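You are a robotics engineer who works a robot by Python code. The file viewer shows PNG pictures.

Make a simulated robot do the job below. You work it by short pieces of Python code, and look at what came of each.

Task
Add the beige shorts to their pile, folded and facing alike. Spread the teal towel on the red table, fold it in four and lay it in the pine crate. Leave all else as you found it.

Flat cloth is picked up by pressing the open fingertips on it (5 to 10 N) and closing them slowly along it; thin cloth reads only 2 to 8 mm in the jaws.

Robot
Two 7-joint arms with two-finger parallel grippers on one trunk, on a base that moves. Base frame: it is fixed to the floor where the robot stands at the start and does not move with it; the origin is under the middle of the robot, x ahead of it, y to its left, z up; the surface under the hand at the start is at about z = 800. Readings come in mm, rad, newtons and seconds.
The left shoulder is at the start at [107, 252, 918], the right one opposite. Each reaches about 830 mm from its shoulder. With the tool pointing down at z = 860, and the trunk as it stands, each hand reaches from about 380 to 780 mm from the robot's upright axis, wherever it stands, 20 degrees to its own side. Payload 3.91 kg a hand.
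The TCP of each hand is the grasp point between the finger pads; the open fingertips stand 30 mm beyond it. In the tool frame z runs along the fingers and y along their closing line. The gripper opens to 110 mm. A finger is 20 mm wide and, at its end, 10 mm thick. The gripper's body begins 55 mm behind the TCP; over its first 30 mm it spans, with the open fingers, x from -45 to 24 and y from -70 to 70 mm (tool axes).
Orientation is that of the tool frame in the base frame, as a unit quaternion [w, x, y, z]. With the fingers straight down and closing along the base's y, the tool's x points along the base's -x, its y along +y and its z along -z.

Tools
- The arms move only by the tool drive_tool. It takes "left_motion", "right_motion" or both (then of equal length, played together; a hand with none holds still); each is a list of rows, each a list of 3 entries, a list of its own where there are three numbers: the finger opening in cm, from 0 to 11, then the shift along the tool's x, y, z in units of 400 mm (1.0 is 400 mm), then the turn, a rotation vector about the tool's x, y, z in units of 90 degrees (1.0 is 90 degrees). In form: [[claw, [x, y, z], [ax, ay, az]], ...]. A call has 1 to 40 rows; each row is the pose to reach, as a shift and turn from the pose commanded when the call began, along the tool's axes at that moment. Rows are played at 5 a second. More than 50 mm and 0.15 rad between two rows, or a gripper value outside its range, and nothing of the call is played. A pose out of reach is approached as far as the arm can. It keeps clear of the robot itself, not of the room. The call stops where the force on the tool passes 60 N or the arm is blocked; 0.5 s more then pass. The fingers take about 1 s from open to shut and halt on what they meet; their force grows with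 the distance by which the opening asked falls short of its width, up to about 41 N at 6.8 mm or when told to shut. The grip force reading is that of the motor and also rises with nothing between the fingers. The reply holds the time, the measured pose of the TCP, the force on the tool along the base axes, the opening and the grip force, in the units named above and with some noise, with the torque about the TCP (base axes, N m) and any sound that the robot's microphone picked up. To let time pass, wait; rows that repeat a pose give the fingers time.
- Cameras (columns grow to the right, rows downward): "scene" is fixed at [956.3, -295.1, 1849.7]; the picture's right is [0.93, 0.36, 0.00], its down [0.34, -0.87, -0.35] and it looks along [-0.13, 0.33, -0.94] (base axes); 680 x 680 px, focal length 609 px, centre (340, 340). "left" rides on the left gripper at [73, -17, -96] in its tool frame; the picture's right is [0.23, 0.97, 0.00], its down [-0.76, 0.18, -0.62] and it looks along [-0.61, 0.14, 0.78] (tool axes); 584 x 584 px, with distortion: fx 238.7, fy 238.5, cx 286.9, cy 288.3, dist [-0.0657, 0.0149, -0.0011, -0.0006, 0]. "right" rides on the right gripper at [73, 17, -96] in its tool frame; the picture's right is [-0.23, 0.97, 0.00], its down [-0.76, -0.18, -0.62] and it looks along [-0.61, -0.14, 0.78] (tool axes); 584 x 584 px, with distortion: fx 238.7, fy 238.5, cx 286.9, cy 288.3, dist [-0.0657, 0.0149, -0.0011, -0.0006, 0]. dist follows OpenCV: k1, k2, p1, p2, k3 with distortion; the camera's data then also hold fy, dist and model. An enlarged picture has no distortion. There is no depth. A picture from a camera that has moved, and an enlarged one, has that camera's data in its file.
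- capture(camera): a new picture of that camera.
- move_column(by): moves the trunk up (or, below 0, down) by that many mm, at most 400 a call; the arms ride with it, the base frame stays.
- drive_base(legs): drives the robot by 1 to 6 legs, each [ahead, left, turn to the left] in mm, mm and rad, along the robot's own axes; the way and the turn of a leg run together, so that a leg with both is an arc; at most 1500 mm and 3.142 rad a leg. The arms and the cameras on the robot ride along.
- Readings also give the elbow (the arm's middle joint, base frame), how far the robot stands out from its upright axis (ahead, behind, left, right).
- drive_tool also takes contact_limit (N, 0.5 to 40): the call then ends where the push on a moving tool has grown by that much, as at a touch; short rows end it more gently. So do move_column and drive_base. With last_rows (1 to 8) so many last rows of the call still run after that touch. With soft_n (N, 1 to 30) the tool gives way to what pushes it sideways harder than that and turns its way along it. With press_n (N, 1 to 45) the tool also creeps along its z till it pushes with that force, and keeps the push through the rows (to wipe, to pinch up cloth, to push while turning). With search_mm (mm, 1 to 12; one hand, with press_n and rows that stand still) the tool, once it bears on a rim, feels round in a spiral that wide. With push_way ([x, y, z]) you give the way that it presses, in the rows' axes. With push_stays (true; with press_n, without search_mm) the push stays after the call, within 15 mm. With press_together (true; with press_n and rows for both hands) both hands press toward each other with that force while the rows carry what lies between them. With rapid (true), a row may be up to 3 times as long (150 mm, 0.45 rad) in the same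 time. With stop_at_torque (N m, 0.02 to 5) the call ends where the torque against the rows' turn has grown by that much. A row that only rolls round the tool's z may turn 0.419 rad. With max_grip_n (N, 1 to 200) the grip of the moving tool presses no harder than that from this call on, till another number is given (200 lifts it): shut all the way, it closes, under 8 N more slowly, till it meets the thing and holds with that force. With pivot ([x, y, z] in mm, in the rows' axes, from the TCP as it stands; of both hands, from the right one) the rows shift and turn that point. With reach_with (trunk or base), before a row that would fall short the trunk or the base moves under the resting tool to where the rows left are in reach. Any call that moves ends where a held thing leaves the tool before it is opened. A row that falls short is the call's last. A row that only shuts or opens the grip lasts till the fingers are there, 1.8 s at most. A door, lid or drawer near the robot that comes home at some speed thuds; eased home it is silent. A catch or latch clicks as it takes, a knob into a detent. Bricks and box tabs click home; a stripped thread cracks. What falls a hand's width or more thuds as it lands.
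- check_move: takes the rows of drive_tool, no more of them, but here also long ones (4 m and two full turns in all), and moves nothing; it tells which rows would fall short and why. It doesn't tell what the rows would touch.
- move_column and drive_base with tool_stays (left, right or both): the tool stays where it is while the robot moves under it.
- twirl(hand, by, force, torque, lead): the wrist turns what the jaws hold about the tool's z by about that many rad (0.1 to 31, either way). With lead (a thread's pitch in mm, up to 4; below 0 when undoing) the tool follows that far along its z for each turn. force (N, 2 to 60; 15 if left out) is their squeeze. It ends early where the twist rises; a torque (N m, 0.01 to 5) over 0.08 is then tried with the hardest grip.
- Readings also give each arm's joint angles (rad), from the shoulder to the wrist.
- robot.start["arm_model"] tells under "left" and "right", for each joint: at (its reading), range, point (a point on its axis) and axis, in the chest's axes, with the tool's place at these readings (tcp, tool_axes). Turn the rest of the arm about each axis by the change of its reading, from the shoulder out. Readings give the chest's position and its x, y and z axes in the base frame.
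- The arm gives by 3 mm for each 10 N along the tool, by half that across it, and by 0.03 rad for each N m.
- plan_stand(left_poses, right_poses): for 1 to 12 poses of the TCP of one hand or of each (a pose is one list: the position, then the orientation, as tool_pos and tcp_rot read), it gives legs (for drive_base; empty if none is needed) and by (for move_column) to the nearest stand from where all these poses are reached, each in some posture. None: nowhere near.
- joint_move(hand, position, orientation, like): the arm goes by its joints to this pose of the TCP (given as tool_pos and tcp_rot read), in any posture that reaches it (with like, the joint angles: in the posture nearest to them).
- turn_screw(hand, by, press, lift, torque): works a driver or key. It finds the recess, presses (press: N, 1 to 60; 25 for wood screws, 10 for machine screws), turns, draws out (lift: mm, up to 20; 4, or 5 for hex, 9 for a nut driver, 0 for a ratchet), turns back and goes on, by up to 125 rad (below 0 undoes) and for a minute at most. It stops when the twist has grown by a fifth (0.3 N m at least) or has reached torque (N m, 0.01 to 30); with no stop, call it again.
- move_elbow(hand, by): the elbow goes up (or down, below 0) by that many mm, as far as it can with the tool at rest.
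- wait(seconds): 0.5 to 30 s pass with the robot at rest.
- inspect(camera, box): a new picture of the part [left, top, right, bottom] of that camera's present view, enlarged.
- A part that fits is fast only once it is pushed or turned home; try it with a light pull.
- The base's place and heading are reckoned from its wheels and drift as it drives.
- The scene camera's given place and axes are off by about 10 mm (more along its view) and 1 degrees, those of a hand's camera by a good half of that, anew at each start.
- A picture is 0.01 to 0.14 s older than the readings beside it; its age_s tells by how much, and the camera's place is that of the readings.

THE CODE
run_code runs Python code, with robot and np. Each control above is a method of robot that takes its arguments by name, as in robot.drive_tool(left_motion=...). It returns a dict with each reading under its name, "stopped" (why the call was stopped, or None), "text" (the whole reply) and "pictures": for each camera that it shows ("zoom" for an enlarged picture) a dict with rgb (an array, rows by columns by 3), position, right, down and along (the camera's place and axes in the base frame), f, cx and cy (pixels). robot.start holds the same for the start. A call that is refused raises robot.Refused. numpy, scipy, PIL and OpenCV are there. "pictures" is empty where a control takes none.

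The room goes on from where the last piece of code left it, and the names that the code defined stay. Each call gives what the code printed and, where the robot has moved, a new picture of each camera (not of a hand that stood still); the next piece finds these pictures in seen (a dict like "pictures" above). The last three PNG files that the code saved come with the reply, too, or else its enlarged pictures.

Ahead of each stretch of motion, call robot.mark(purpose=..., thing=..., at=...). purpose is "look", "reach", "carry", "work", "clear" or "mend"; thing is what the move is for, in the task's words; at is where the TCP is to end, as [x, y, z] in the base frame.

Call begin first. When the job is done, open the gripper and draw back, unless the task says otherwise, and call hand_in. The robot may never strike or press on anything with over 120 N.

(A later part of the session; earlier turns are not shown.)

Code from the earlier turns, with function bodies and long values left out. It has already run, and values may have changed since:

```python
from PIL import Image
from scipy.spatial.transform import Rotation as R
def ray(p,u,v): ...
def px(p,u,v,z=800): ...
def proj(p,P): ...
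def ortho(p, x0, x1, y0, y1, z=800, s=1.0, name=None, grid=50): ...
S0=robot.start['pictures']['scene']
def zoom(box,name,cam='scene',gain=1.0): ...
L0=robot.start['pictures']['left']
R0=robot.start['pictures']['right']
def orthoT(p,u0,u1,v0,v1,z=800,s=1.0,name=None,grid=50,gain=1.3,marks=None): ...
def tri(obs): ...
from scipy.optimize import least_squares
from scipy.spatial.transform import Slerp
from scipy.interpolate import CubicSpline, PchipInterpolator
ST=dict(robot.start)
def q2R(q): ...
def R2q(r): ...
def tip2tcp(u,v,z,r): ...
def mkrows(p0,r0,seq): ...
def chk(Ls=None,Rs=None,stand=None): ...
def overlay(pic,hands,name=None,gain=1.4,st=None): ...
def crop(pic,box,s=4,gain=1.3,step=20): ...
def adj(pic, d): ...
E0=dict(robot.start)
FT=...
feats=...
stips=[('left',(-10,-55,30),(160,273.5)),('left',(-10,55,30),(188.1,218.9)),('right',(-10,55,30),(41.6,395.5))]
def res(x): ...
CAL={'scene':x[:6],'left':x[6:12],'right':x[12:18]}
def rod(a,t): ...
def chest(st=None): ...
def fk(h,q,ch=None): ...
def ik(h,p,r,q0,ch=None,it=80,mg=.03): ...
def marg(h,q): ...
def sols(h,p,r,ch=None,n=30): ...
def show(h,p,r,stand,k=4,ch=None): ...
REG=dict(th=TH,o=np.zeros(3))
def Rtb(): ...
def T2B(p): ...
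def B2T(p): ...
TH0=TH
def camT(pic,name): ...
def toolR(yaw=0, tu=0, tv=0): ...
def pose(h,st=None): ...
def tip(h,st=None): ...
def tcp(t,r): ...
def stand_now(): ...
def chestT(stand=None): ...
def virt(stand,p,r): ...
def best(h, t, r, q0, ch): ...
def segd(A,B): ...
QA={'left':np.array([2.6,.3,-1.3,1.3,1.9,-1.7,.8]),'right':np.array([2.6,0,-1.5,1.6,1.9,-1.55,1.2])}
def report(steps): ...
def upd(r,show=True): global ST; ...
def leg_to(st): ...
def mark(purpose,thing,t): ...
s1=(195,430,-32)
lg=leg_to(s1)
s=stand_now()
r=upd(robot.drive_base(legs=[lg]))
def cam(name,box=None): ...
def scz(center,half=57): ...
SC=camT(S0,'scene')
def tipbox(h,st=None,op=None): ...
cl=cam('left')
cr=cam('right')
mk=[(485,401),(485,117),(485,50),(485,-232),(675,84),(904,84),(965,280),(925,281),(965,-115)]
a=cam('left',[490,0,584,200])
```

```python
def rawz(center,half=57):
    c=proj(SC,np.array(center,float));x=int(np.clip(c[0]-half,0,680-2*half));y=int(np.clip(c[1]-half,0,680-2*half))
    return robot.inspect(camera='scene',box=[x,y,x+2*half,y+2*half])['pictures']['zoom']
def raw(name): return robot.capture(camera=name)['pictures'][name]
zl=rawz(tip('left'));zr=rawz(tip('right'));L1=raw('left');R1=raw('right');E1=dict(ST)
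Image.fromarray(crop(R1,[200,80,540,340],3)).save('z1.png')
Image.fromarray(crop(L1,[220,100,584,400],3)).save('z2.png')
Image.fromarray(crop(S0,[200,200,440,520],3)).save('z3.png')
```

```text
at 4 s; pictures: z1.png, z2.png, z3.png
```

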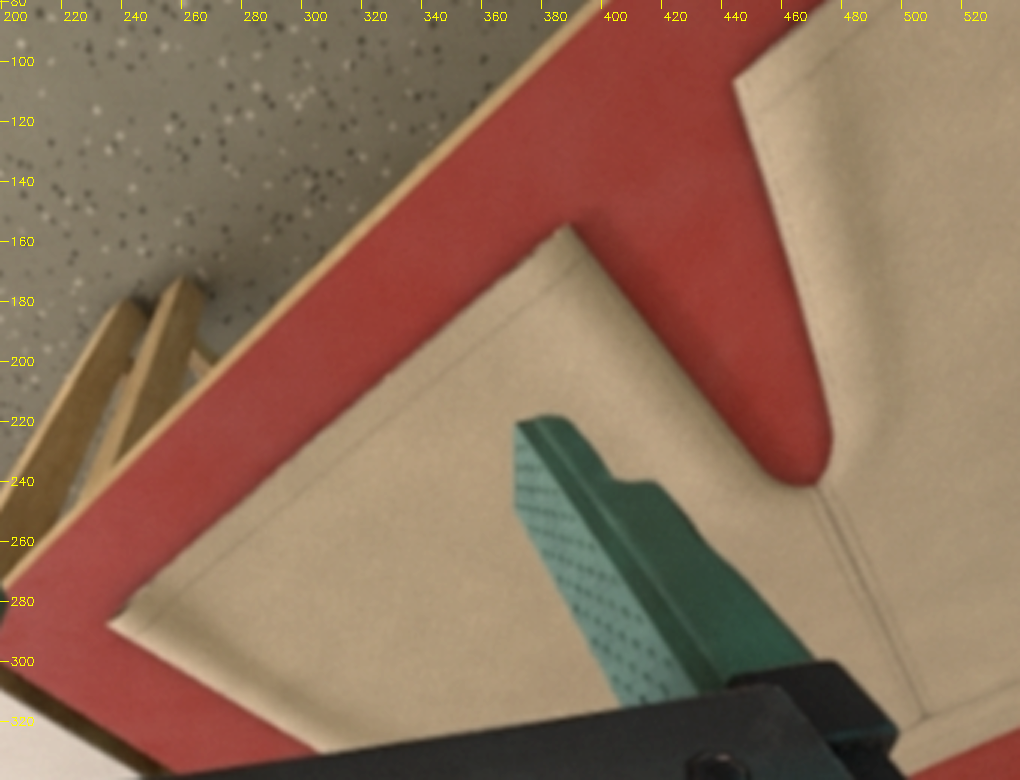

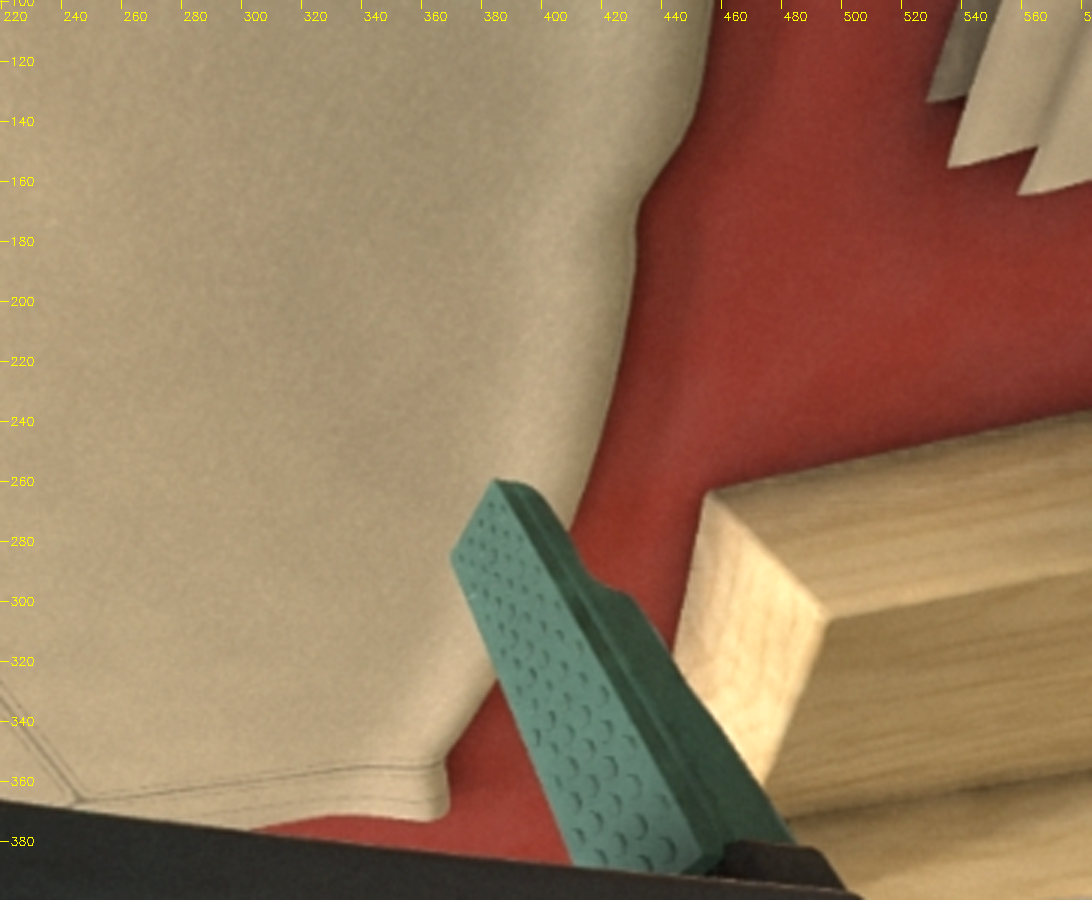

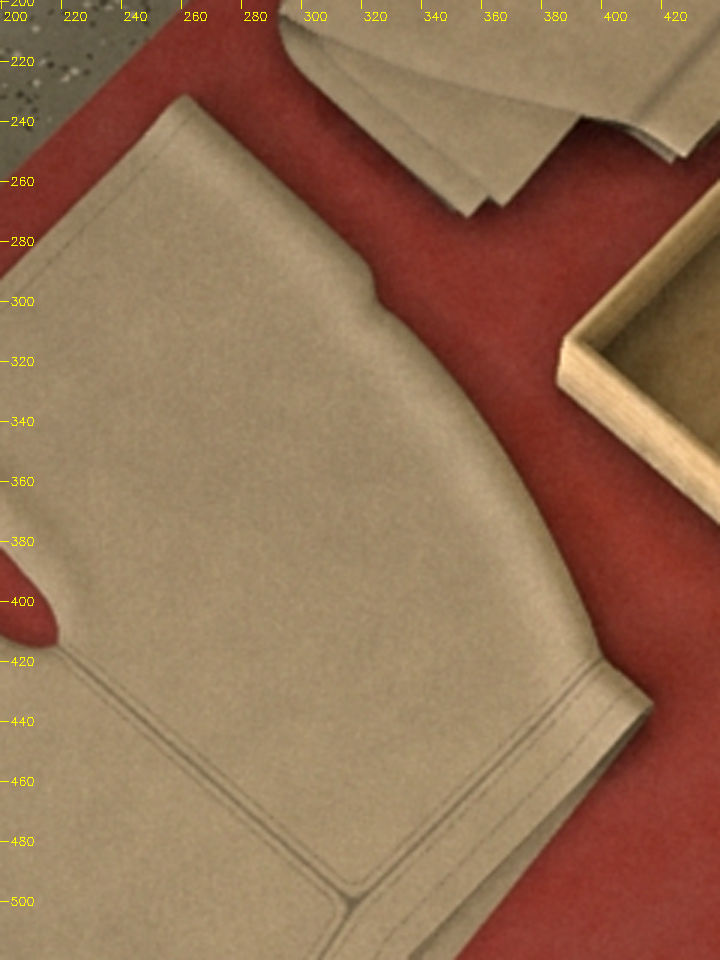

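```python
EP=[E0,E1]
OBS=[] # (epoch, cam, pic, feature, uv)
for nm,(s,l,rr) in feats.items():
    OBS.append((0,'scene',S0,nm,s))
    if l:OBS.append((0,'left',L0,nm,l))
    if rr:OBS.append((0,'right',R0,nm,rr))
for nm,s in dict(crotch=(219,414.5),junc=(317,501),crB=(386,328),crT=(388,312),pA=(356,272.5),pB=(367.5,269),pC=(352,271),notch=(326,301)).items(): OBS.append((0,'scene',S0,nm,s))
for nm,s in dict(Rout=(235,288),Rin=(389,153.5),Lin=(444,106.5),crotch=(473,240),junc=(508,319.5)).items(): OBS.append((1,'right',R1,nm,s))
for nm,s in dict(junc=(246,366.5),crB=(455,263.5),crT=(492,303),pA=(535,155.5),pB=(558,164.5),pC=(528,133.5),notch=(432,170)).items(): OBS.append((1,'left',L1,nm,s))
TIPS=[(0,S0,h,t,uv,.8) for h,t,uv in stips]+[(1,zl,'left',(-10,-55,30),(182,423),4),(1,zl,'left',(-10,55,30),(570,301),4),(1,zr,'right',(-10,55,30),(287,332),4)]
ZPRI={'crB':(800,1.5),'crotch':(803,2),'junc':(804,2),'Lout':(806,4),'Lin':(806,4),'Rin':(806,4),'Rout':(806,4)}
def bundle():
    global CAL,SC,FEAT
    names=sorted({o[3] for o in OBS});ne=len(EP)
    def unpack(x):
        cal={'scene':x[:6],'left':x[6:12],'right':x[12:18]};dz=x[18]
        e=x[19:19+9*ne].reshape(ne,9);return cal,dz,e,dict(zip(names,x[19+9*ne:].reshape(-1,3)))
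    def w2o(P,e,ep): # world (start base frame) -> told frame at that epoch
        c=np.r_[EP[ep]['robot x, y, heading'][:2],0];return rod([0,0,1],e[ep,2]).T@(P-c-np.r_[e[ep,:2],0])+c
    def o2w(P,e,ep):
        c=np.r_[EP[ep]['robot x, y, heading'][:2],0];return rod([0,0,1],e[ep,2])@(P-c)+c+np.r_[e[ep,:2],0]
    def res(x):
        cal,dz,e,P=unpack(x);hs={'left':slice(3,6),'right':slice(6,9)}
        r=[cal['scene']/np.r_[10,10,20,[.0175]*3],cal['left']/np.r_[6,6,10,[.01]*3],cal['right']/np.r_[6,6,10,[.01]*3],[dz/4],e[0,:3]/[.1,.1,1e-4],e[1:,:3]/[40,40,.06],e[:,3:]/3,np.diff(e[:,3:],axis=0)/2]
        for k,(z,s) in ZPRI.items(): r.append([(P[k][2]-z-dz)/s])
        for h,pic in(('left',L0),('right',R0)):
            C=adj(pic,cal[h]);p=np.array(E0[h+'_tool_pos']);ro=q2R(E0[h+'_tcp_rot'])
            for t,uv in FT[h]: r.append((proj(C,p+ro.apply(t))-uv)/1.5)
        for ep,pic,h,t,uv,sg in TIPS:
            p=np.array(EP[ep][h+'_tool_pos'])+q2R(EP[ep][h+'_tcp_rot']).apply(t)+e[ep,hs[h]]
            r.append((proj(adj(pic,cal['scene']),o2w(p,e,ep))-uv)/sg)
        for ep,c,pic,nm,uv in OBS:
            p=P[nm] if c=='scene' else w2o(P[nm],e,ep)-e[ep,hs[c]]
            r.append((proj(adj(pic,cal[c]),p)-uv)/(.8 if c=='scene' else 1.2))
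        return np.concatenate([np.ravel(a) for a in r])
    P0=[px(S0,*[o[4] for o in OBS if o[3]==n and o[1]=='scene'][0],805) for n in names]
    sol=least_squares(res,np.r_[CAL['scene'],CAL['left'],CAL['right'],0,np.zeros(9*ne),np.ravel(P0)],loss='soft_l1',f_scale=1.5,x_scale='jac')
    CAL,dz,e,P=unpack(sol.x);print('cost',sol.cost,'max',np.abs(sol.fun).max(),'dz',dz);print(CAL);print(e)
    Rw=R.from_euler('z',-TH0);FEAT={k:Rw.apply(p) for k,p in P.items()}
    REG['th']=TH0-e[-1,2];REG['o']=w2o(np.zeros(3),e,ne-1);SC=camT(S0,'scene')
    print({k:v.round().tolist() for k,v in FEAT.items()});print(stand_now())
bundle()
orthoT(SC,380,1200,-350,1150,z=806,s=0.9,name='o.png');
```

```text
cost 13.648045383189295 max 2.242564767436974 dz -1.5847082989105368
{'scene': array([ 1.096,  3.583, -2.797, -0.007, -0.003,  0.008]), 'left': array([ 4.366, -1.637, 16.512, -0.001, -0.003,  0.01 ]), 'right': array([ 2.191,  0.193, -1.708, -0.006,  0.019, -0.004])}
[[-0.     0.     0.    -0.758 -1.741 -1.037  0.632  1.929  1.75 ]
 [-5.17  -4.29   0.033 -1.509 -1.215 -0.52   1.41   1.34   0.824]]
{'Lin': [489.0, 118.0, 802.0], 'Lout': [488.0, 403.0, 805.0], 'Rin': [488.0, 51.0, 803.0], 'Rout': [488.0, -232.0, 804.0], 'crB': [799.0, 403.0, 798.0], 'crT': [798.0, 402.0, 869.0], 'crotch': [676.0, 86.0, 801.0], 'junc': [906.0, 84.0, 803.0], 'notch': [680.0, 370.0, 804.0], 'pA': [689.0, 448.0, 817.0], 'pB': [702.0, 467.0, 820.0], 'pC': [676.0, 452.0, 799.0]}
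[189.059 425.699 -31.693]
at 4 s; pictures: o.png
```

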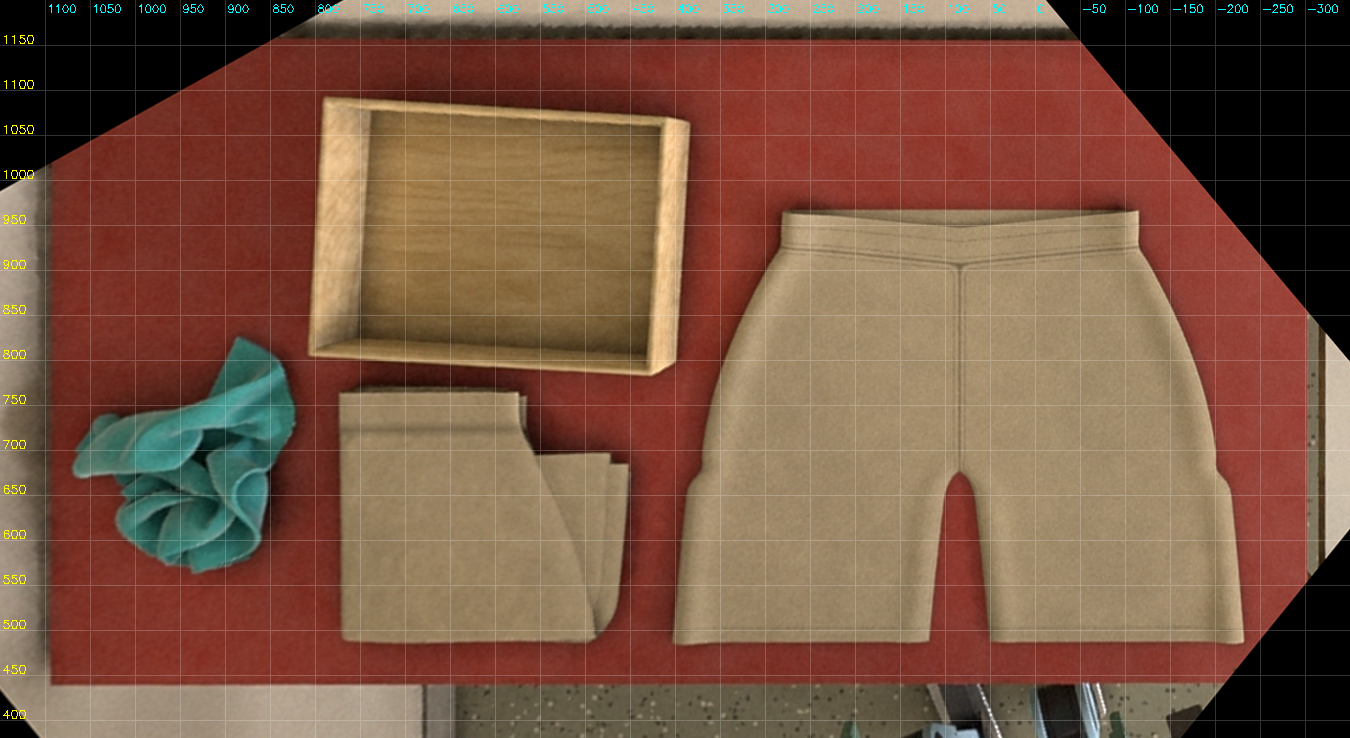

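```python
def curve(h,way,ts,n,ease=True,o0=None):
    # way: list of (tip, rot, opening); ts: their times in 0..1
    p0,r0=pose(h);P=np.array([tip(h)]+[w[0] for w in way],float);Rs=[r0]+[w[1] for w in way]
    O=[ST[h+'_opening'] if o0 is None else o0]+[w[2] for w in way];t=np.r_[0,ts]
    s=np.arange(1,n+1)/n
    if ease: s=.45*s+.55*(3*s**2-2*s**3)
    pp=PchipInterpolator(t,P)(s);rr=Slerp(t,R.concatenate(Rs))(np.clip(s,0,1));oo=np.interp(s,t,O)
    return [(tcp(pp[i],rr[i]),rr[i],oo[i]) for i in range(n)]
def steps(h,seq):
    p0,r0=pose(h);P=np.array([p0]+[a[0] for a in seq]);Rs=R.concatenate([r0]+[a[1] for a in seq])
    return np.linalg.norm(np.diff(P,axis=0),axis=1).max(),(Rs[:-1].inv()*Rs[1:]).magnitude().max()
def plan(L=None,Rr=None,ts=None,mm=40,rad=.13,nmin=2,ease=True,hold=None):
    W={h:w for h,w in(('left',L),('right',Rr)) if w is not None}
    if ts is None:
        d=0
        for h,w in W.items():
            P=np.array([tip(h)]+[a[0] for a in w],float);Rs=R.concatenate([pose(h)[1]]+[a[1] for a in w])
            d=np.maximum(d,np.maximum(np.linalg.norm(np.diff(P,axis=0),axis=1)/mm,(Rs[:-1].inv()*Rs[1:]).magnitude()/rad)+.3)
        ts=np.cumsum(d)/np.sum(d);ts[-1]=1
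    for n in range(nmin,200):
        S={h:curve(h,w,ts,n,ease,o0=(0 if w[0][2]==0 else None)) for h,w in W.items()}
        if all(steps(h,s)[0]<=mm and steps(h,s)[1]<=rad for h,s in S.items()):break
    return S
def rows(S): return {h+'_motion':mkrows(*pose(h),s) for h,s in S.items()}
def check(S): t=robot.check_move(**rows(S))['text'];print('check:',len(next(iter(S.values()))),'rows;',t);return t
def go(S,show=True,**kw): return upd(robot.drive_tool(**rows(S),**kw),show)
rL=toolR(0,25,0)
S=plan(L=[((860,250,885),toolR(0,20,0),60),((922,250,840),rL,44)]);check(S)
rR=toolR(0,0,0)
print(best('right',(542,366,850),rR,QA['right'],chestT()))
```

```text
check: 9 rows; every row is in reach
(np.float64(0.2344303158415928), array([ 2.69 , -0.167, -1.425,  1.698,  1.988, -1.585,  1.347]))
at 4 s; pictures: scene
```

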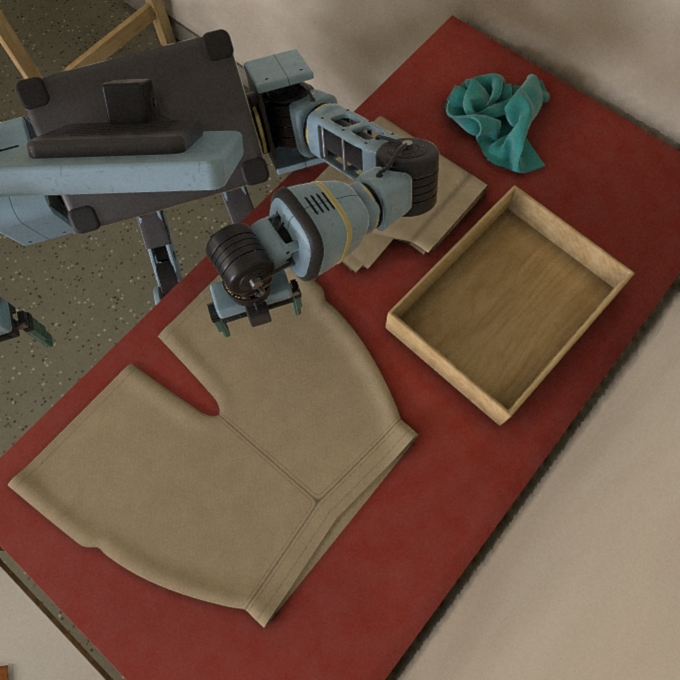

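```python
mark('reach','beige shorts',tcp((922,250,840),rL))
go(S)
m,qR=best('right',(540,355,885),rR,QA['right'],chestT());print(m,qR)
q0=np.array(ST['right_joint angles'])
for f in np.linspace(0,1,9):
    p,Rm,pts,_=fk('right',q0+(qR-q0)*f,chestT());print((p+Rm[:,2]*30).round(),Rm[:,2].round(2),pts[3].round())
```

```text
t=6.6 stopped=None stand=[188.7 425.5 -31.7]
 left: tip=[921.4 249.5 839.7] open=44.4 grip=0.1 F=[-0.6 -0.3 -0.1] elbow=[ 734.  542. 1011.] q=[ 2.6   0.49 -1.74  1.31  1.42 -1.54  1.35]
 right: tip=[421.2 -60.1 979.3] open=109.9 grip=0.0 F=[0.1 0.4 0.4] elbow=[ 118.  -80. 1154.] q=[ 0.41  2.37  0.74  1.8   2.38 -1.65  0.69]
 | left joints allow a turn about the tool's z of: [4.363, -1.571]
0.25510168043196163 [ 2.692 -0.146 -1.335  1.667  2.003 -1.687  1.337]
[421. -60. 979.] [-0.01 -0.   -1.  ] [ 118.  -80. 1155.]
[ 358. -135.  981.] [ 0.23  0.13 -0.97] [  25. -106. 1086.]
[ 336. -168.  941.] [ 0.42  0.31 -0.85] [ -10. -130.  987.]
[ 374. -157.  898.] [ 0.51  0.5  -0.7 ] [  24. -154.  893.]
[453. -98. 884.] [ 0.45  0.68 -0.58] [ 114. -168.  838.]
[530.   8. 905.] [ 0.26  0.78 -0.57] [ 231. -161.  839.]
[568. 143. 933.] [ 0.06  0.71 -0.7 ] [ 341. -121.  893.]
[563. 271. 930.] [-0.05  0.44 -0.9 ] [416. -43. 977.]
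[540. 355. 885.] [-0. -0. -1.] [ 443.   66. 1057.]
at 7 s; pictures: scene, left
```

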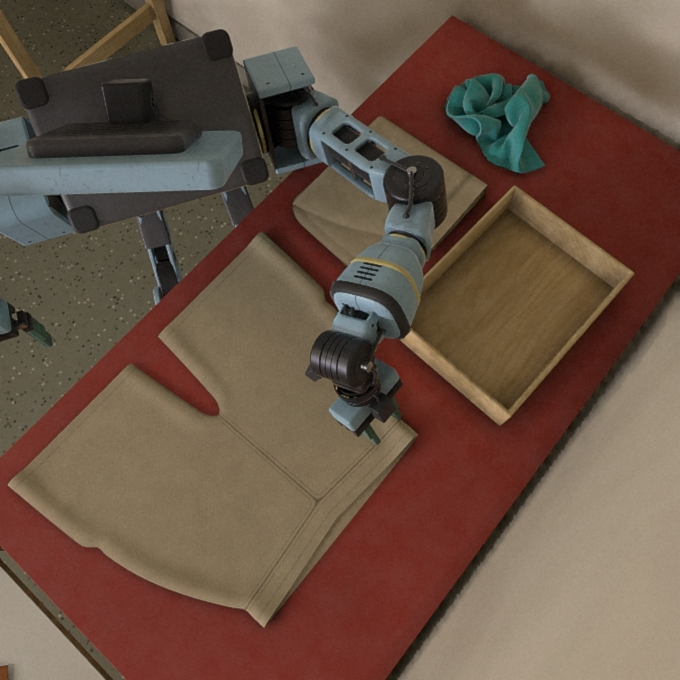

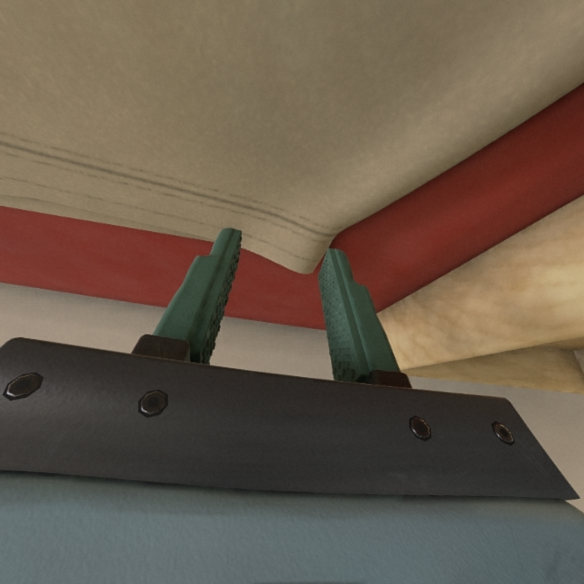

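```python
def jmove(h,t,r,like=None):
    kw={} if like is None else dict(like=[float(a) for a in like])
    return upd(robot.joint_move(hand=h,position=T2B(tcp(t,r)).tolist(),orientation=R2q(Rtb()*r),**kw))
mark('reach','beige shorts',tcp((540,355,885),rR))
jmove('right',(540,355,885),rR,qR)
cl=cam('left');cr=cam('right')
mk=[(488,403),(488,118),(965,280),(925,281),(922,272),(922,228),(542,388),(542,344)]
Image.fromarray(np.hstack([orthoT(cl,800,1020,150,400,z=808,s=2.4,marks=mk),orthoT(cr,430,650,250,500,z=808,s=2.4,marks=mk)])).save('o.png')
Image.fromarray(np.hstack([overlay(scz(tip('left')),['left']),overlay(scz(tip('right')),['right'])])).save('z1.png')
```

```text
Traceback (most recent call last):
  File "code18", line 6, in <module>
    jmove('right',(540,355,885),rR,qR)
    ~~~~~^^^^^^^^^^^^^^^^^^^^^^^^^^^^^
  File "code18", line 4, in jmove
    return upd(robot.joint_move(hand=h,position=T2B(tcp(t,r)).tolist(),orientation=R2q(Rtb()*r),**kw))
               ~~~~~~~~~~~~~~~~^^^^^^^^^^^^^^^^^^^^^^^^^^^^^^^^^^^^^^^^^^^^^^^^^^^^^^^^^^^^^^^^^^^^^^
Refused: it found no way there; nothing moved
at 7 s; pictures: scene
```

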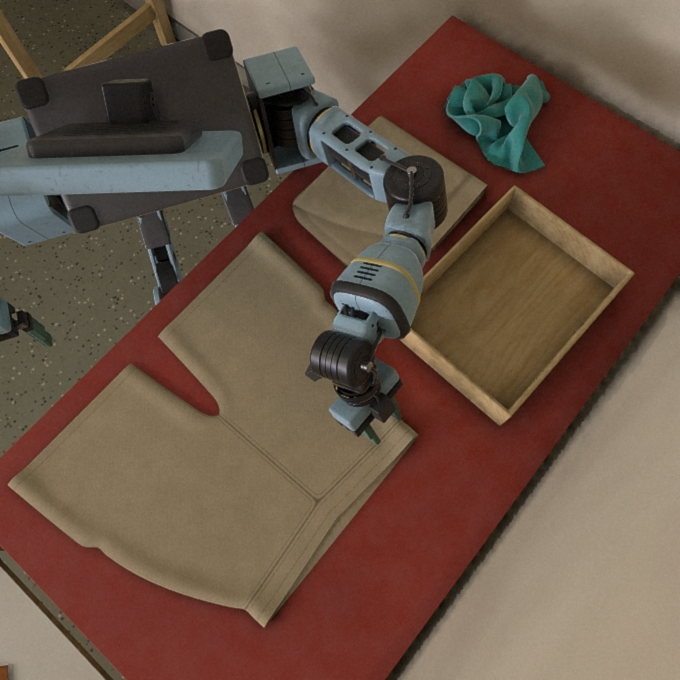

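```python
def chk1(h,t,r,o=44,stand=None):
    p=tcp(t,r)
    if stand is not None:p,r=virt(stand,p,r)
    return robot.check_move(**{h+'_motion':mkrows(*pose(h),[(p,r,o)])})['text']
def pstand(L=None,Rr=None):
    kw={}
    for h,w in(('left',L),('right',Rr)):
        if w: kw[h+'_poses']=[T2B(tcp(t,r)).tolist()+R2q(Rtb()*r) for t,r in w]
    return robot.plan_stand(**kw)['text']
for t,r in [((540,355,885),rR),((542,366,803),rR),((540,300,885),rR),((540,220,885),rR),((540,100,885),rR),((542,366,803),toolR(0,-12,0))]:
    print(t,chk1('right',t,r),'\n    ',pstand(Rr=[(t,r)]))
```

```text
(540, 355, 885) right hand would fall short: row 1 (row 1: joint 2 at its end (1 is at the shoulder); short by 250.0 mm and 0.314 rad; the last pose is in reach with the trunk moved by 50.0 mm; with reach_with the robot looks for a place from which the rows are in reach) 
     legs: []
by: 100.0
(542, 366, 803) right hand would fall short: row 1 (row 1: joint 2 at its end (1 is at the shoulder); short by 269.0 mm and 0.314 rad; the last pose is in reach with the trunk moved by 50.0 mm; with reach_with the robot looks for a place from which the rows are in reach) 
     legs: []
by: 100.0
(540, 300, 885) right hand would fall short: row 1 (row 1: joint 2 at its end (1 is at the shoulder); short by 201.0 mm and 0.297 rad; the last pose is in reach with the trunk moved by 50.0 mm; with reach_with the robot looks for a place from which the rows are in reach) 
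     legs: []
by: 100.0
(540, 220, 885) right hand would fall short: row 1 (row 1: joint 2 at its end (1 is at the shoulder); short by 130.0 mm and 0.227 rad; another posture of the arm reaches the last pose; with reach_with the robot looks for a place from which the rows are in reach) 
     legs: []
by: 0.0
(540, 100, 885) right hand would fall short: row 1 (row 1: joint 2 at its end (1 is at the shoulder); short by 31.0 mm and 0.087 rad; another posture of the arm reaches the last pose; with reach_with the robot looks for a place from which the rows are in reach) 
     legs: []
by: 0.0
(542, 366, 803) right hand would fall short: row 1 (row 1: joint 2 at its end (1 is at the shoulder); short by 283.0 mm and 0.349 rad; the last pose is in reach with the trunk moved by 50.0 mm; with reach_with the robot looks for a place from which the rows are in reach) 
     legs: []
by: 100.0
at 7 s; pictures: scene
```

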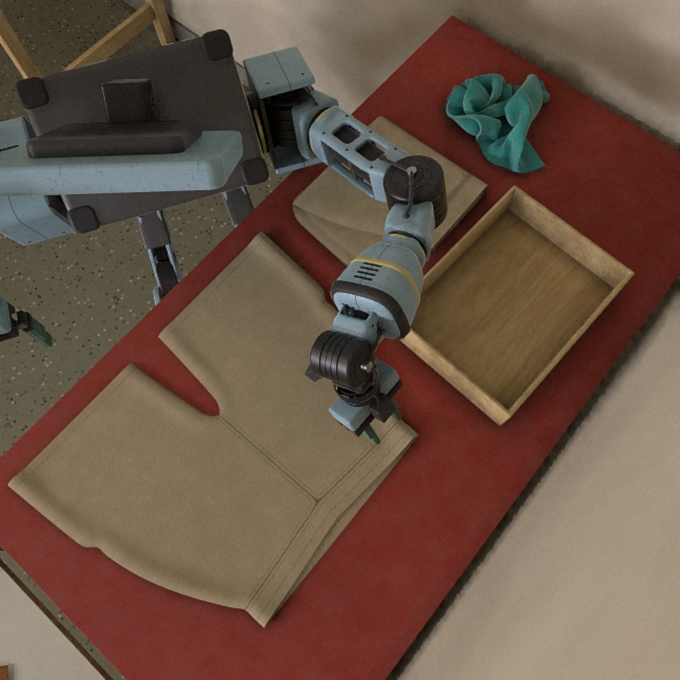

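```python
Lg=[((922,250,803),toolR(0,25,0)),((917,195,883),toolR(0,28,0))]
Rg=[((542,366,803),rR),((540,355,885),rR),((545,200,988),toolR(0,0,15))]
print(pstand(Lg,Rg))
print(pstand(Lg+[((920,167,812),toolR(0,30,15)),((920,110,850),toolR(0,30,0))],Rg))
for r in [toolR(0,0,25),toolR(0,0,40),toolR(0,-25,0),toolR(0,25,0),toolR(0,-20,20),toolR(0,25,25)]:
    print(chk1('right',(542,366,803),r)[-210:-75])
```

```text
legs: [[75.0, 0.0, 0.0]]
by: 200.0
legs: [[75.0, 0.0, 0.0]]
by: 200.0
row 1: joint 2 at its end (1 is at the shoulder); short by 209.0 mm and 0.314 rad; another posture of the arm reaches the last pose; wi
row 1: joint 2 at its end (1 is at the shoulder); short by 164.0 mm and 0.314 rad; another posture of the arm reaches the last pose; wi
nt 2 at its end (1 is at the shoulder); short by 298.0 mm and 0.436 rad; the last pose is in reach with the trunk moved by 200.0 mm; wi
nt 2 at its end (1 is at the shoulder); short by 239.0 mm and 0.349 rad; the last pose is in reach with the trunk moved by 100.0 mm; wi
row 1: joint 2 at its end (1 is at the shoulder); short by 256.0 mm and 0.419 rad; another posture of the arm reaches the last pose; wi
int 2 at its end (1 is at the shoulder); short by 173.0 mm and 0.279 rad; the last pose is in reach with the trunk moved by 50.0 mm; wi
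at 7 s; pictures: scene
```

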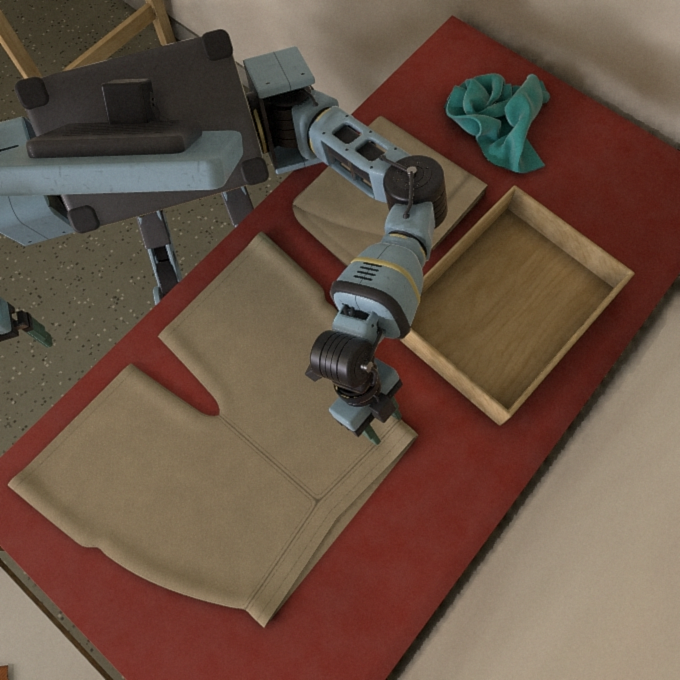

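```python
print('R all',pstand(Rr=Rg))
print('R lift',pstand(Rr=Rg[2:]))
print('R low',pstand(Rr=[((542,366,803),rR),((542,360,835),rR),((545,200,960),toolR(0,0,30))]))
print('both grasp',pstand(Lg[:1],Rg[:1]))
print('both',pstand(Lg,[((542,366,803),rR),((542,360,835),rR),((545,200,960),toolR(0,0,30))]))
print('both2',pstand([((922,250,803),toolR(0,35,0))],[((542,366,803),rR)]))
for t,r in Rg[2:]+[((545,200,960),toolR(0,0,30))]: print(chk1('right',t,r))
```

```text
R all legs: []
by: 100.0
R lift legs: []
by: 0.0
R low legs: []
by: 100.0
both grasp legs: [[75.0, 0.0, 0.0]]
by: 100.0
both legs: [[75.0, 0.0, 0.0]]
by: 200.0
both2 legs: [[75.0, 0.0, 0.0]]
by: 100.0
right hand would fall short: row 1 (row 1: joint 2 at its end (1 is at the shoulder); short by 96.0 mm and 0.209 rad; another posture of the arm reaches the last pose; with reach_with the robot looks for a place from which the rows are in reach)
right hand would fall short: row 1 (row 1: joint 2 at its end (1 is at the shoulder); short by 45.0 mm and 0.122 rad; another posture of the arm reaches the last pose; with reach_with the robot looks for a place from which the rows are in reach)
at 7 s; pictures: scene
```

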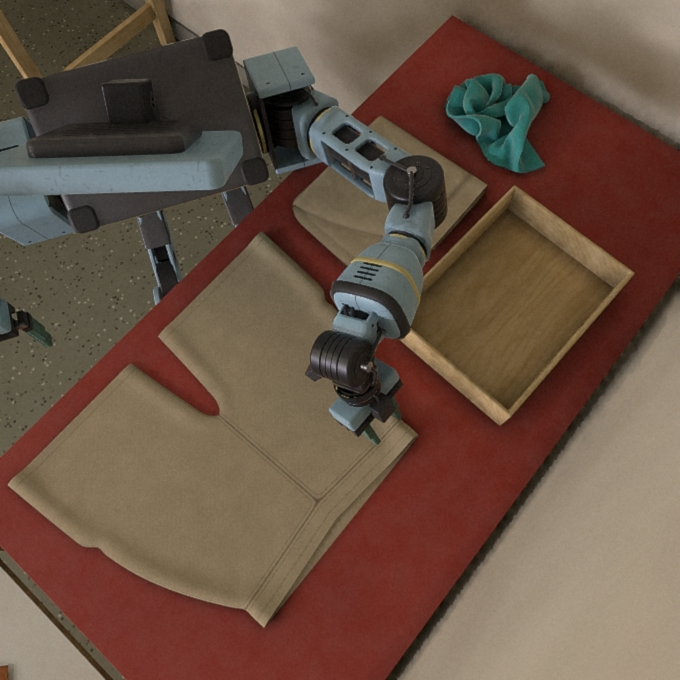

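```python
mark('reach','beige shorts',tcp((922,250,840),rL))
r=upd(robot.move_column(by=60,tool_stays='left'))
print(ST['chest position'],ST['chest axes'],ST['trunk travel left (down, up)'],ST['stands out'])
c,M=chestT();s=stand_now();print('chest in robot frame',R.from_euler('z',-np.radians(s[2])).apply(c-[s[0],s[1],0]),np.degrees(np.arccos(M[2,2])))
for t,r in Rg: print(chk1('right',t,r)[-210:-75])
for t,r in Lg+[((920,167,812),toolR(0,30,15)),((920,110,850),toolR(0,30,0))]: print(chk1('left',t,r))
```

```text
t=8.1 stopped=None stand=[188.7 425.5 -31.7]
 left: tip=[921.5 249.4 839.5] open=44.4 grip=0.0 F=[-0.2 -0.8 -0.4] elbow=[ 726.  541. 1047.] q=[ 2.45  0.48 -1.8   1.28  1.38 -1.43  1.37]
 right: tip=[ 421.1  -60.4 1038.4] open=109.9 grip=0.0 F=[-0.   0.1  0.1] elbow=[ 116.  -66. 1225.] q=[ 0.34  2.42  0.69  1.76  2.4  -1.62  0.64]
[373.2, 280.4, 992.6] [[0.4841, -0.6381, -0.5987], [0.7966, 0.6045, 0.0], [0.3619, -0.477, 0.8009]] [-239.0, 275.0] [740.0, 320.0, 450.0, 540.0]
chest in robot frame [ 79.645   1.258 992.6  ] 36.78386782821235
row 1: joint 2 at its end (1 is at the shoulder); short by 283.0 mm and 0.314 rad; another posture of the arm reaches the last pose; wi
int 2 at its end (1 is at the shoulder); short by 258.0 mm and 0.314 rad; the last pose is in reach with the trunk moved by 50.0 mm; wi
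(row 1: joint 2 at its end (1 is at the shoulder); short by 89.0 mm and 0.192 rad; another posture of the arm reaches the last pose; wi
every row is in reach
every row is in reach
every row is in reach
every row is in reach
at 8 s; pictures: scene, right
```

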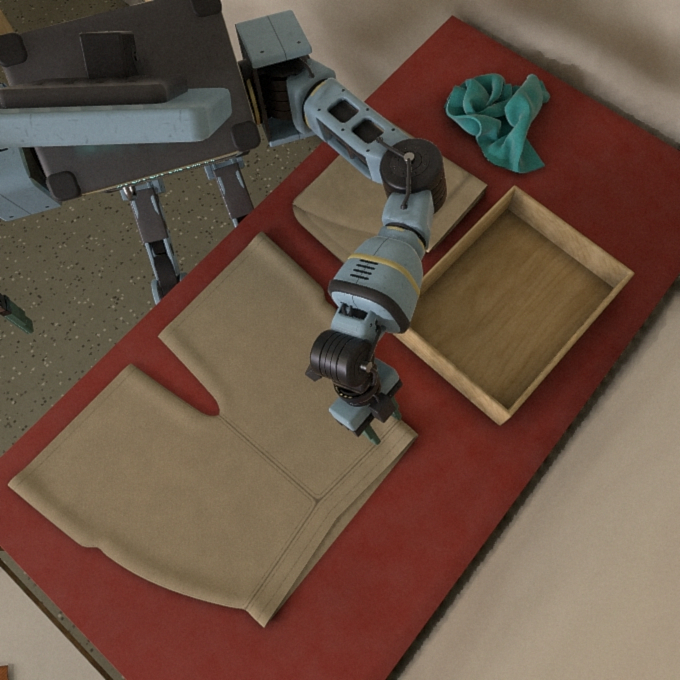

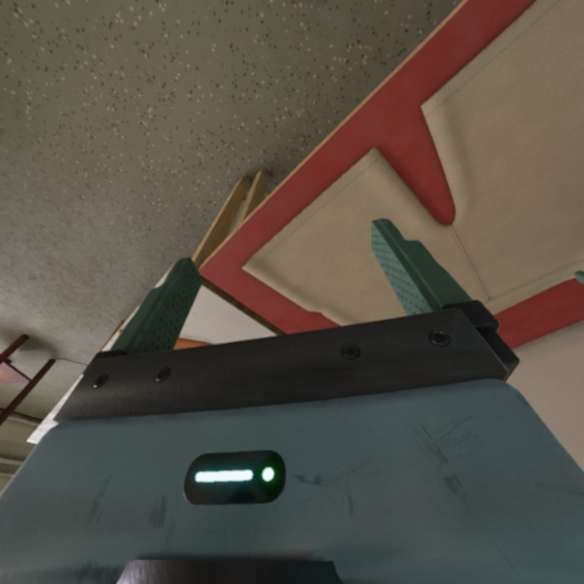

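```python
r=upd(robot.move_column(by=80,tool_stays='both'))
def chinfo():
    c,M=chestT();s=stand_now();print('chest in robot frame',R.from_euler('z',-np.radians(s[2])).apply(c-[s[0],s[1],0]).round(),np.degrees(np.arccos(M[2,2])).round(1),ST['trunk travel left (down, up)'],ST['stands out'])
chinfo()
for t,r in Rg: print(chk1('right',t,r)[-210:-75])
for t,r in Lg+[((920,167,812),toolR(0,30,15)),((920,110,850),toolR(0,30,0))]: print(chk1('left',t,r))
m,qR=best('right',(540,355,885),rR,QA['right'],chestT());print(m,qR)
q0=np.array(ST['right_joint angles'])
for f in np.linspace(0,1,9):
    p,Rm,pts,_=fk('right',q0+(qR-q0)*f,chestT());print((p+Rm[:,2]*30).round(),Rm[:,2].round(2),pts[3].round())
```

```text
t=9.9 stopped=None stand=[188.7 425.5 -31.7]
 left: tip=[921.4 249.3 838.6] open=44.4 grip=0.0 F=[-0.5 -0.5 -0.2] elbow=[ 717.  533. 1085.] q=[ 2.26  0.44 -1.85  1.22  1.32 -1.3   1.39]
 right: tip=[ 421.1  -59.5 1037.8] open=109.9 grip=0.1 F=[0.1 0.3 0.2] elbow=[ 115.  -75. 1283.] q=[ 0.19  2.39  0.62  1.89  2.31 -1.43  0.68]
chest in robot frame [  65.    1. 1066.] 32.7 [-319.0, 195.0] [740.0, 310.0, 440.0, 550.0]
row 1: joint 2 at its end (1 is at the shoulder); short by 279.0 mm and 0.314 rad; another posture of the arm reaches the last pose; wi
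row 1: joint 2 at its end (1 is at the shoulder); short by 251.0 mm and 0.314 rad; another posture of the arm reaches the last pose; wi
(row 1: joint 2 at its end (1 is at the shoulder); short by 75.0 mm and 0.157 rad; another posture of the arm reaches the last pose; wi
every row is in reach
every row is in reach
every row is in reach
every row is in reach
0.2698309807087128 [ 2.322 -0.132 -1.56   1.755  1.744 -1.525  1.333]
[ 421.  -60. 1038.] [-0.01 -0.   -1.  ] [ 116.  -75. 1284.]
[ 359. -140. 1034.] [ 0.18  0.1  -0.98] [  18. -100. 1221.]
[ 334. -166.  984.] [ 0.35  0.26 -0.9 ] [ -27. -120. 1124.]
[ 370. -141.  926.] [ 0.43  0.45 -0.78] [  -6. -136. 1024.]
[449. -65. 896.] [ 0.39  0.63 -0.67] [  73. -145.  953.]
[525.  50. 903.] [ 0.24  0.73 -0.65] [ 187. -136.  932.]
[563. 182. 922.] [ 0.04  0.67 -0.74] [ 304. -100.  965.]
[559. 295. 919.] [-0.06  0.41 -0.91] [ 393.  -33. 1035.]
[540. 355. 885.] [-0.  0. -1.] [ 439.   63. 1114.]
at 10 s; pictures: scene
```

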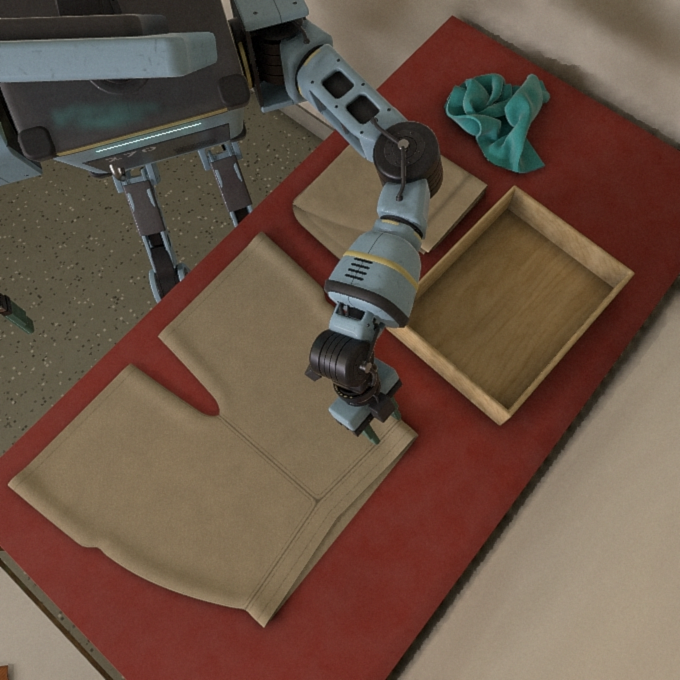

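```python
mark('reach','beige shorts',tcp((540,355,885),rR))
jmove('right',(540,355,885),rR,qR)
cl=cam('left');cr=cam('right')
mk=[(488,403),(488,118),(965,280),(925,281),(922,272),(922,228),(542,388),(542,344)]
Image.fromarray(np.hstack([orthoT(cl,800,1020,150,400,z=808,s=2.4,marks=mk),orthoT(cr,430,650,250,500,z=808,s=2.4,marks=mk)])).save('o.png')
Image.fromarray(np.hstack([overlay(scz(tip('left')),['left']),overlay(scz(tip('right')),['right'])])).save('z1.png')
```

```text
Traceback (most recent call last):
  File "code24", line 3, in <module>
    jmove('right',(540,355,885),rR,qR)
    ~~~~~^^^^^^^^^^^^^^^^^^^^^^^^^^^^^
  File "code18", line 4, in jmove
    return upd(robot.joint_move(hand=h,position=T2B(tcp(t,r)).tolist(),orientation=R2q(Rtb()*r),**kw))
               ~~~~~~~~~~~~~~~~^^^^^^^^^^^^^^^^^^^^^^^^^^^^^^^^^^^^^^^^^^^^^^^^^^^^^^^^^^^^^^^^^^^^^^
Refused: it found no way there; nothing moved
at 10 s; pictures: scene
```

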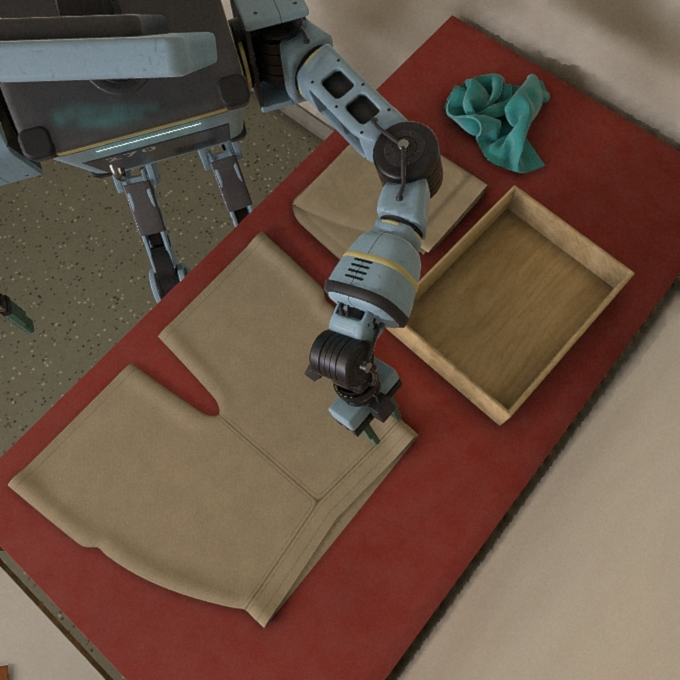

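```python
for t,r in [((540,300,890),toolR(0,0,10)),((540,220,910),toolR(0,0,15)),((530,120,930),toolR(0,0,15)),((490,20,970),toolR(-10,0,15))]:
    m,q=best('right',t,r,QA['right'],chestT())
    try:
        mark('reach','beige shorts',tcp(t,r));jmove('right',t,r,q);print('went to',t);break
    except robot.Refused as e: print(t,q,e)
```

```text
(540, 300, 890) [ 2.281  0.126 -1.544  1.881  1.779 -1.408  1.201] it found no way there; nothing moved
(540, 220, 910) [ 2.302  0.377 -1.542  1.914  1.887 -1.385  0.98 ] it found no way there; nothing moved
t=15.3 stopped=None stand=[188.7 425.5 -31.7]
 left: tip=[921.1 249.5 840. ] open=44.4 grip=0.1 F=[-0.4 -0.1 -0.3] elbow=[ 717.  533. 1087.] q=[ 2.26  0.44 -1.85  1.22  1.32 -1.3   1.39]
 right: tip=[529.9 119.9 930.2] open=109.9 grip=0.1 F=[-0.1  0.1 -0.4] elbow=[ 281. -119. 1125.] q=[ 2.38  0.61 -1.61  1.88  1.99 -1.43  0.72]
went to (530, 120, 930)
at 15 s; pictures: scene, right
```

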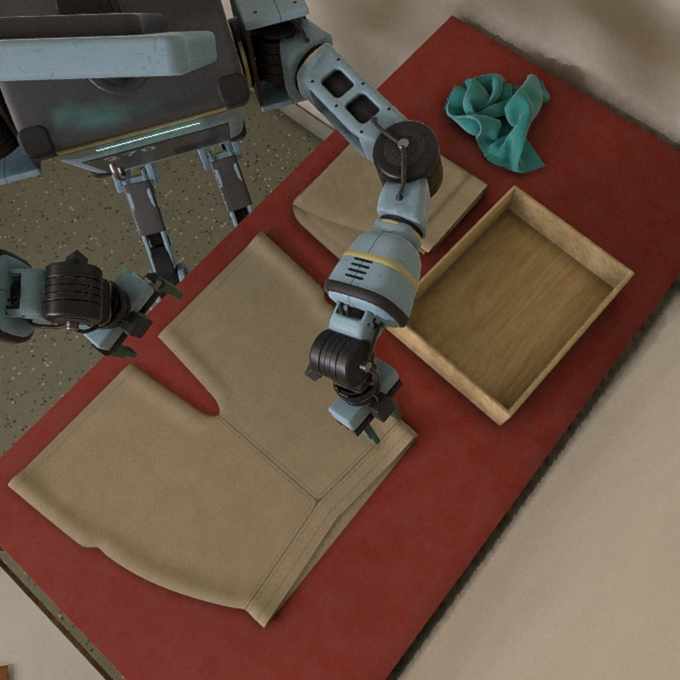

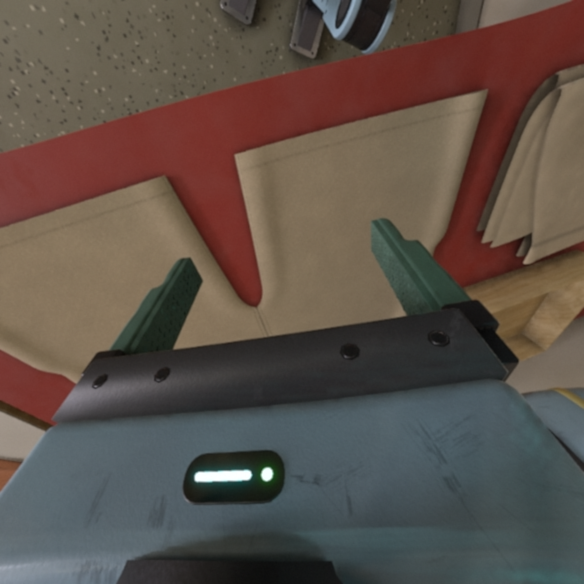

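```python
zp=cam('right',[430,50,584,290]);Image.fromarray(np.clip(zp['rgb']*1.4,0,255).astype(np.uint8)).save('z2.png')
S=plan(Rr=[((540,310,875),toolR(0,0,4),60),((542,366,835),rR,44)])
if 'every row' in check(S):
    mark('reach','beige shorts',tcp((542,366,835),rR));go(S)
cl=cam('left');cr=cam('right')
mk=[(488,403),(488,118),(965,280),(925,281),(922,272),(922,228),(542,388),(542,344)]
Image.fromarray(np.hstack([orthoT(cl,800,1020,150,400,z=808,s=2.4,marks=mk),orthoT(cr,430,650,250,500,z=808,s=2.4,marks=mk)])).save('o.png')
Image.fromarray(np.hstack([overlay(scz(tip('left')),['left']),overlay(scz(tip('right')),['right'])])).save('z1.png')
```

```text
check: 9 rows; every row is in reach
t=17.5 stopped=None stand=[188.7 425.5 -31.7]
 left: tip=[921.3 249.3 840.1] open=44.4 grip=0.1 F=[-0.7 -0.3 -0.2] elbow=[ 717.  533. 1087.] q=[ 2.26  0.44 -1.85  1.22  1.32 -1.3   1.39]
 right: tip=[542.4 366.  834.7] open=44.1 grip=0.1 F=[-0.   0.1  0. ] elbow=[ 443.   83. 1125.] q=[ 2.37 -0.19 -1.75  1.74  1.77 -1.32  1.33]
 | right joints allow a turn about the tool's z of: [0.0, -4.363]
at 17 s; pictures: scene, right, z2.png, o.png, z1.png
```

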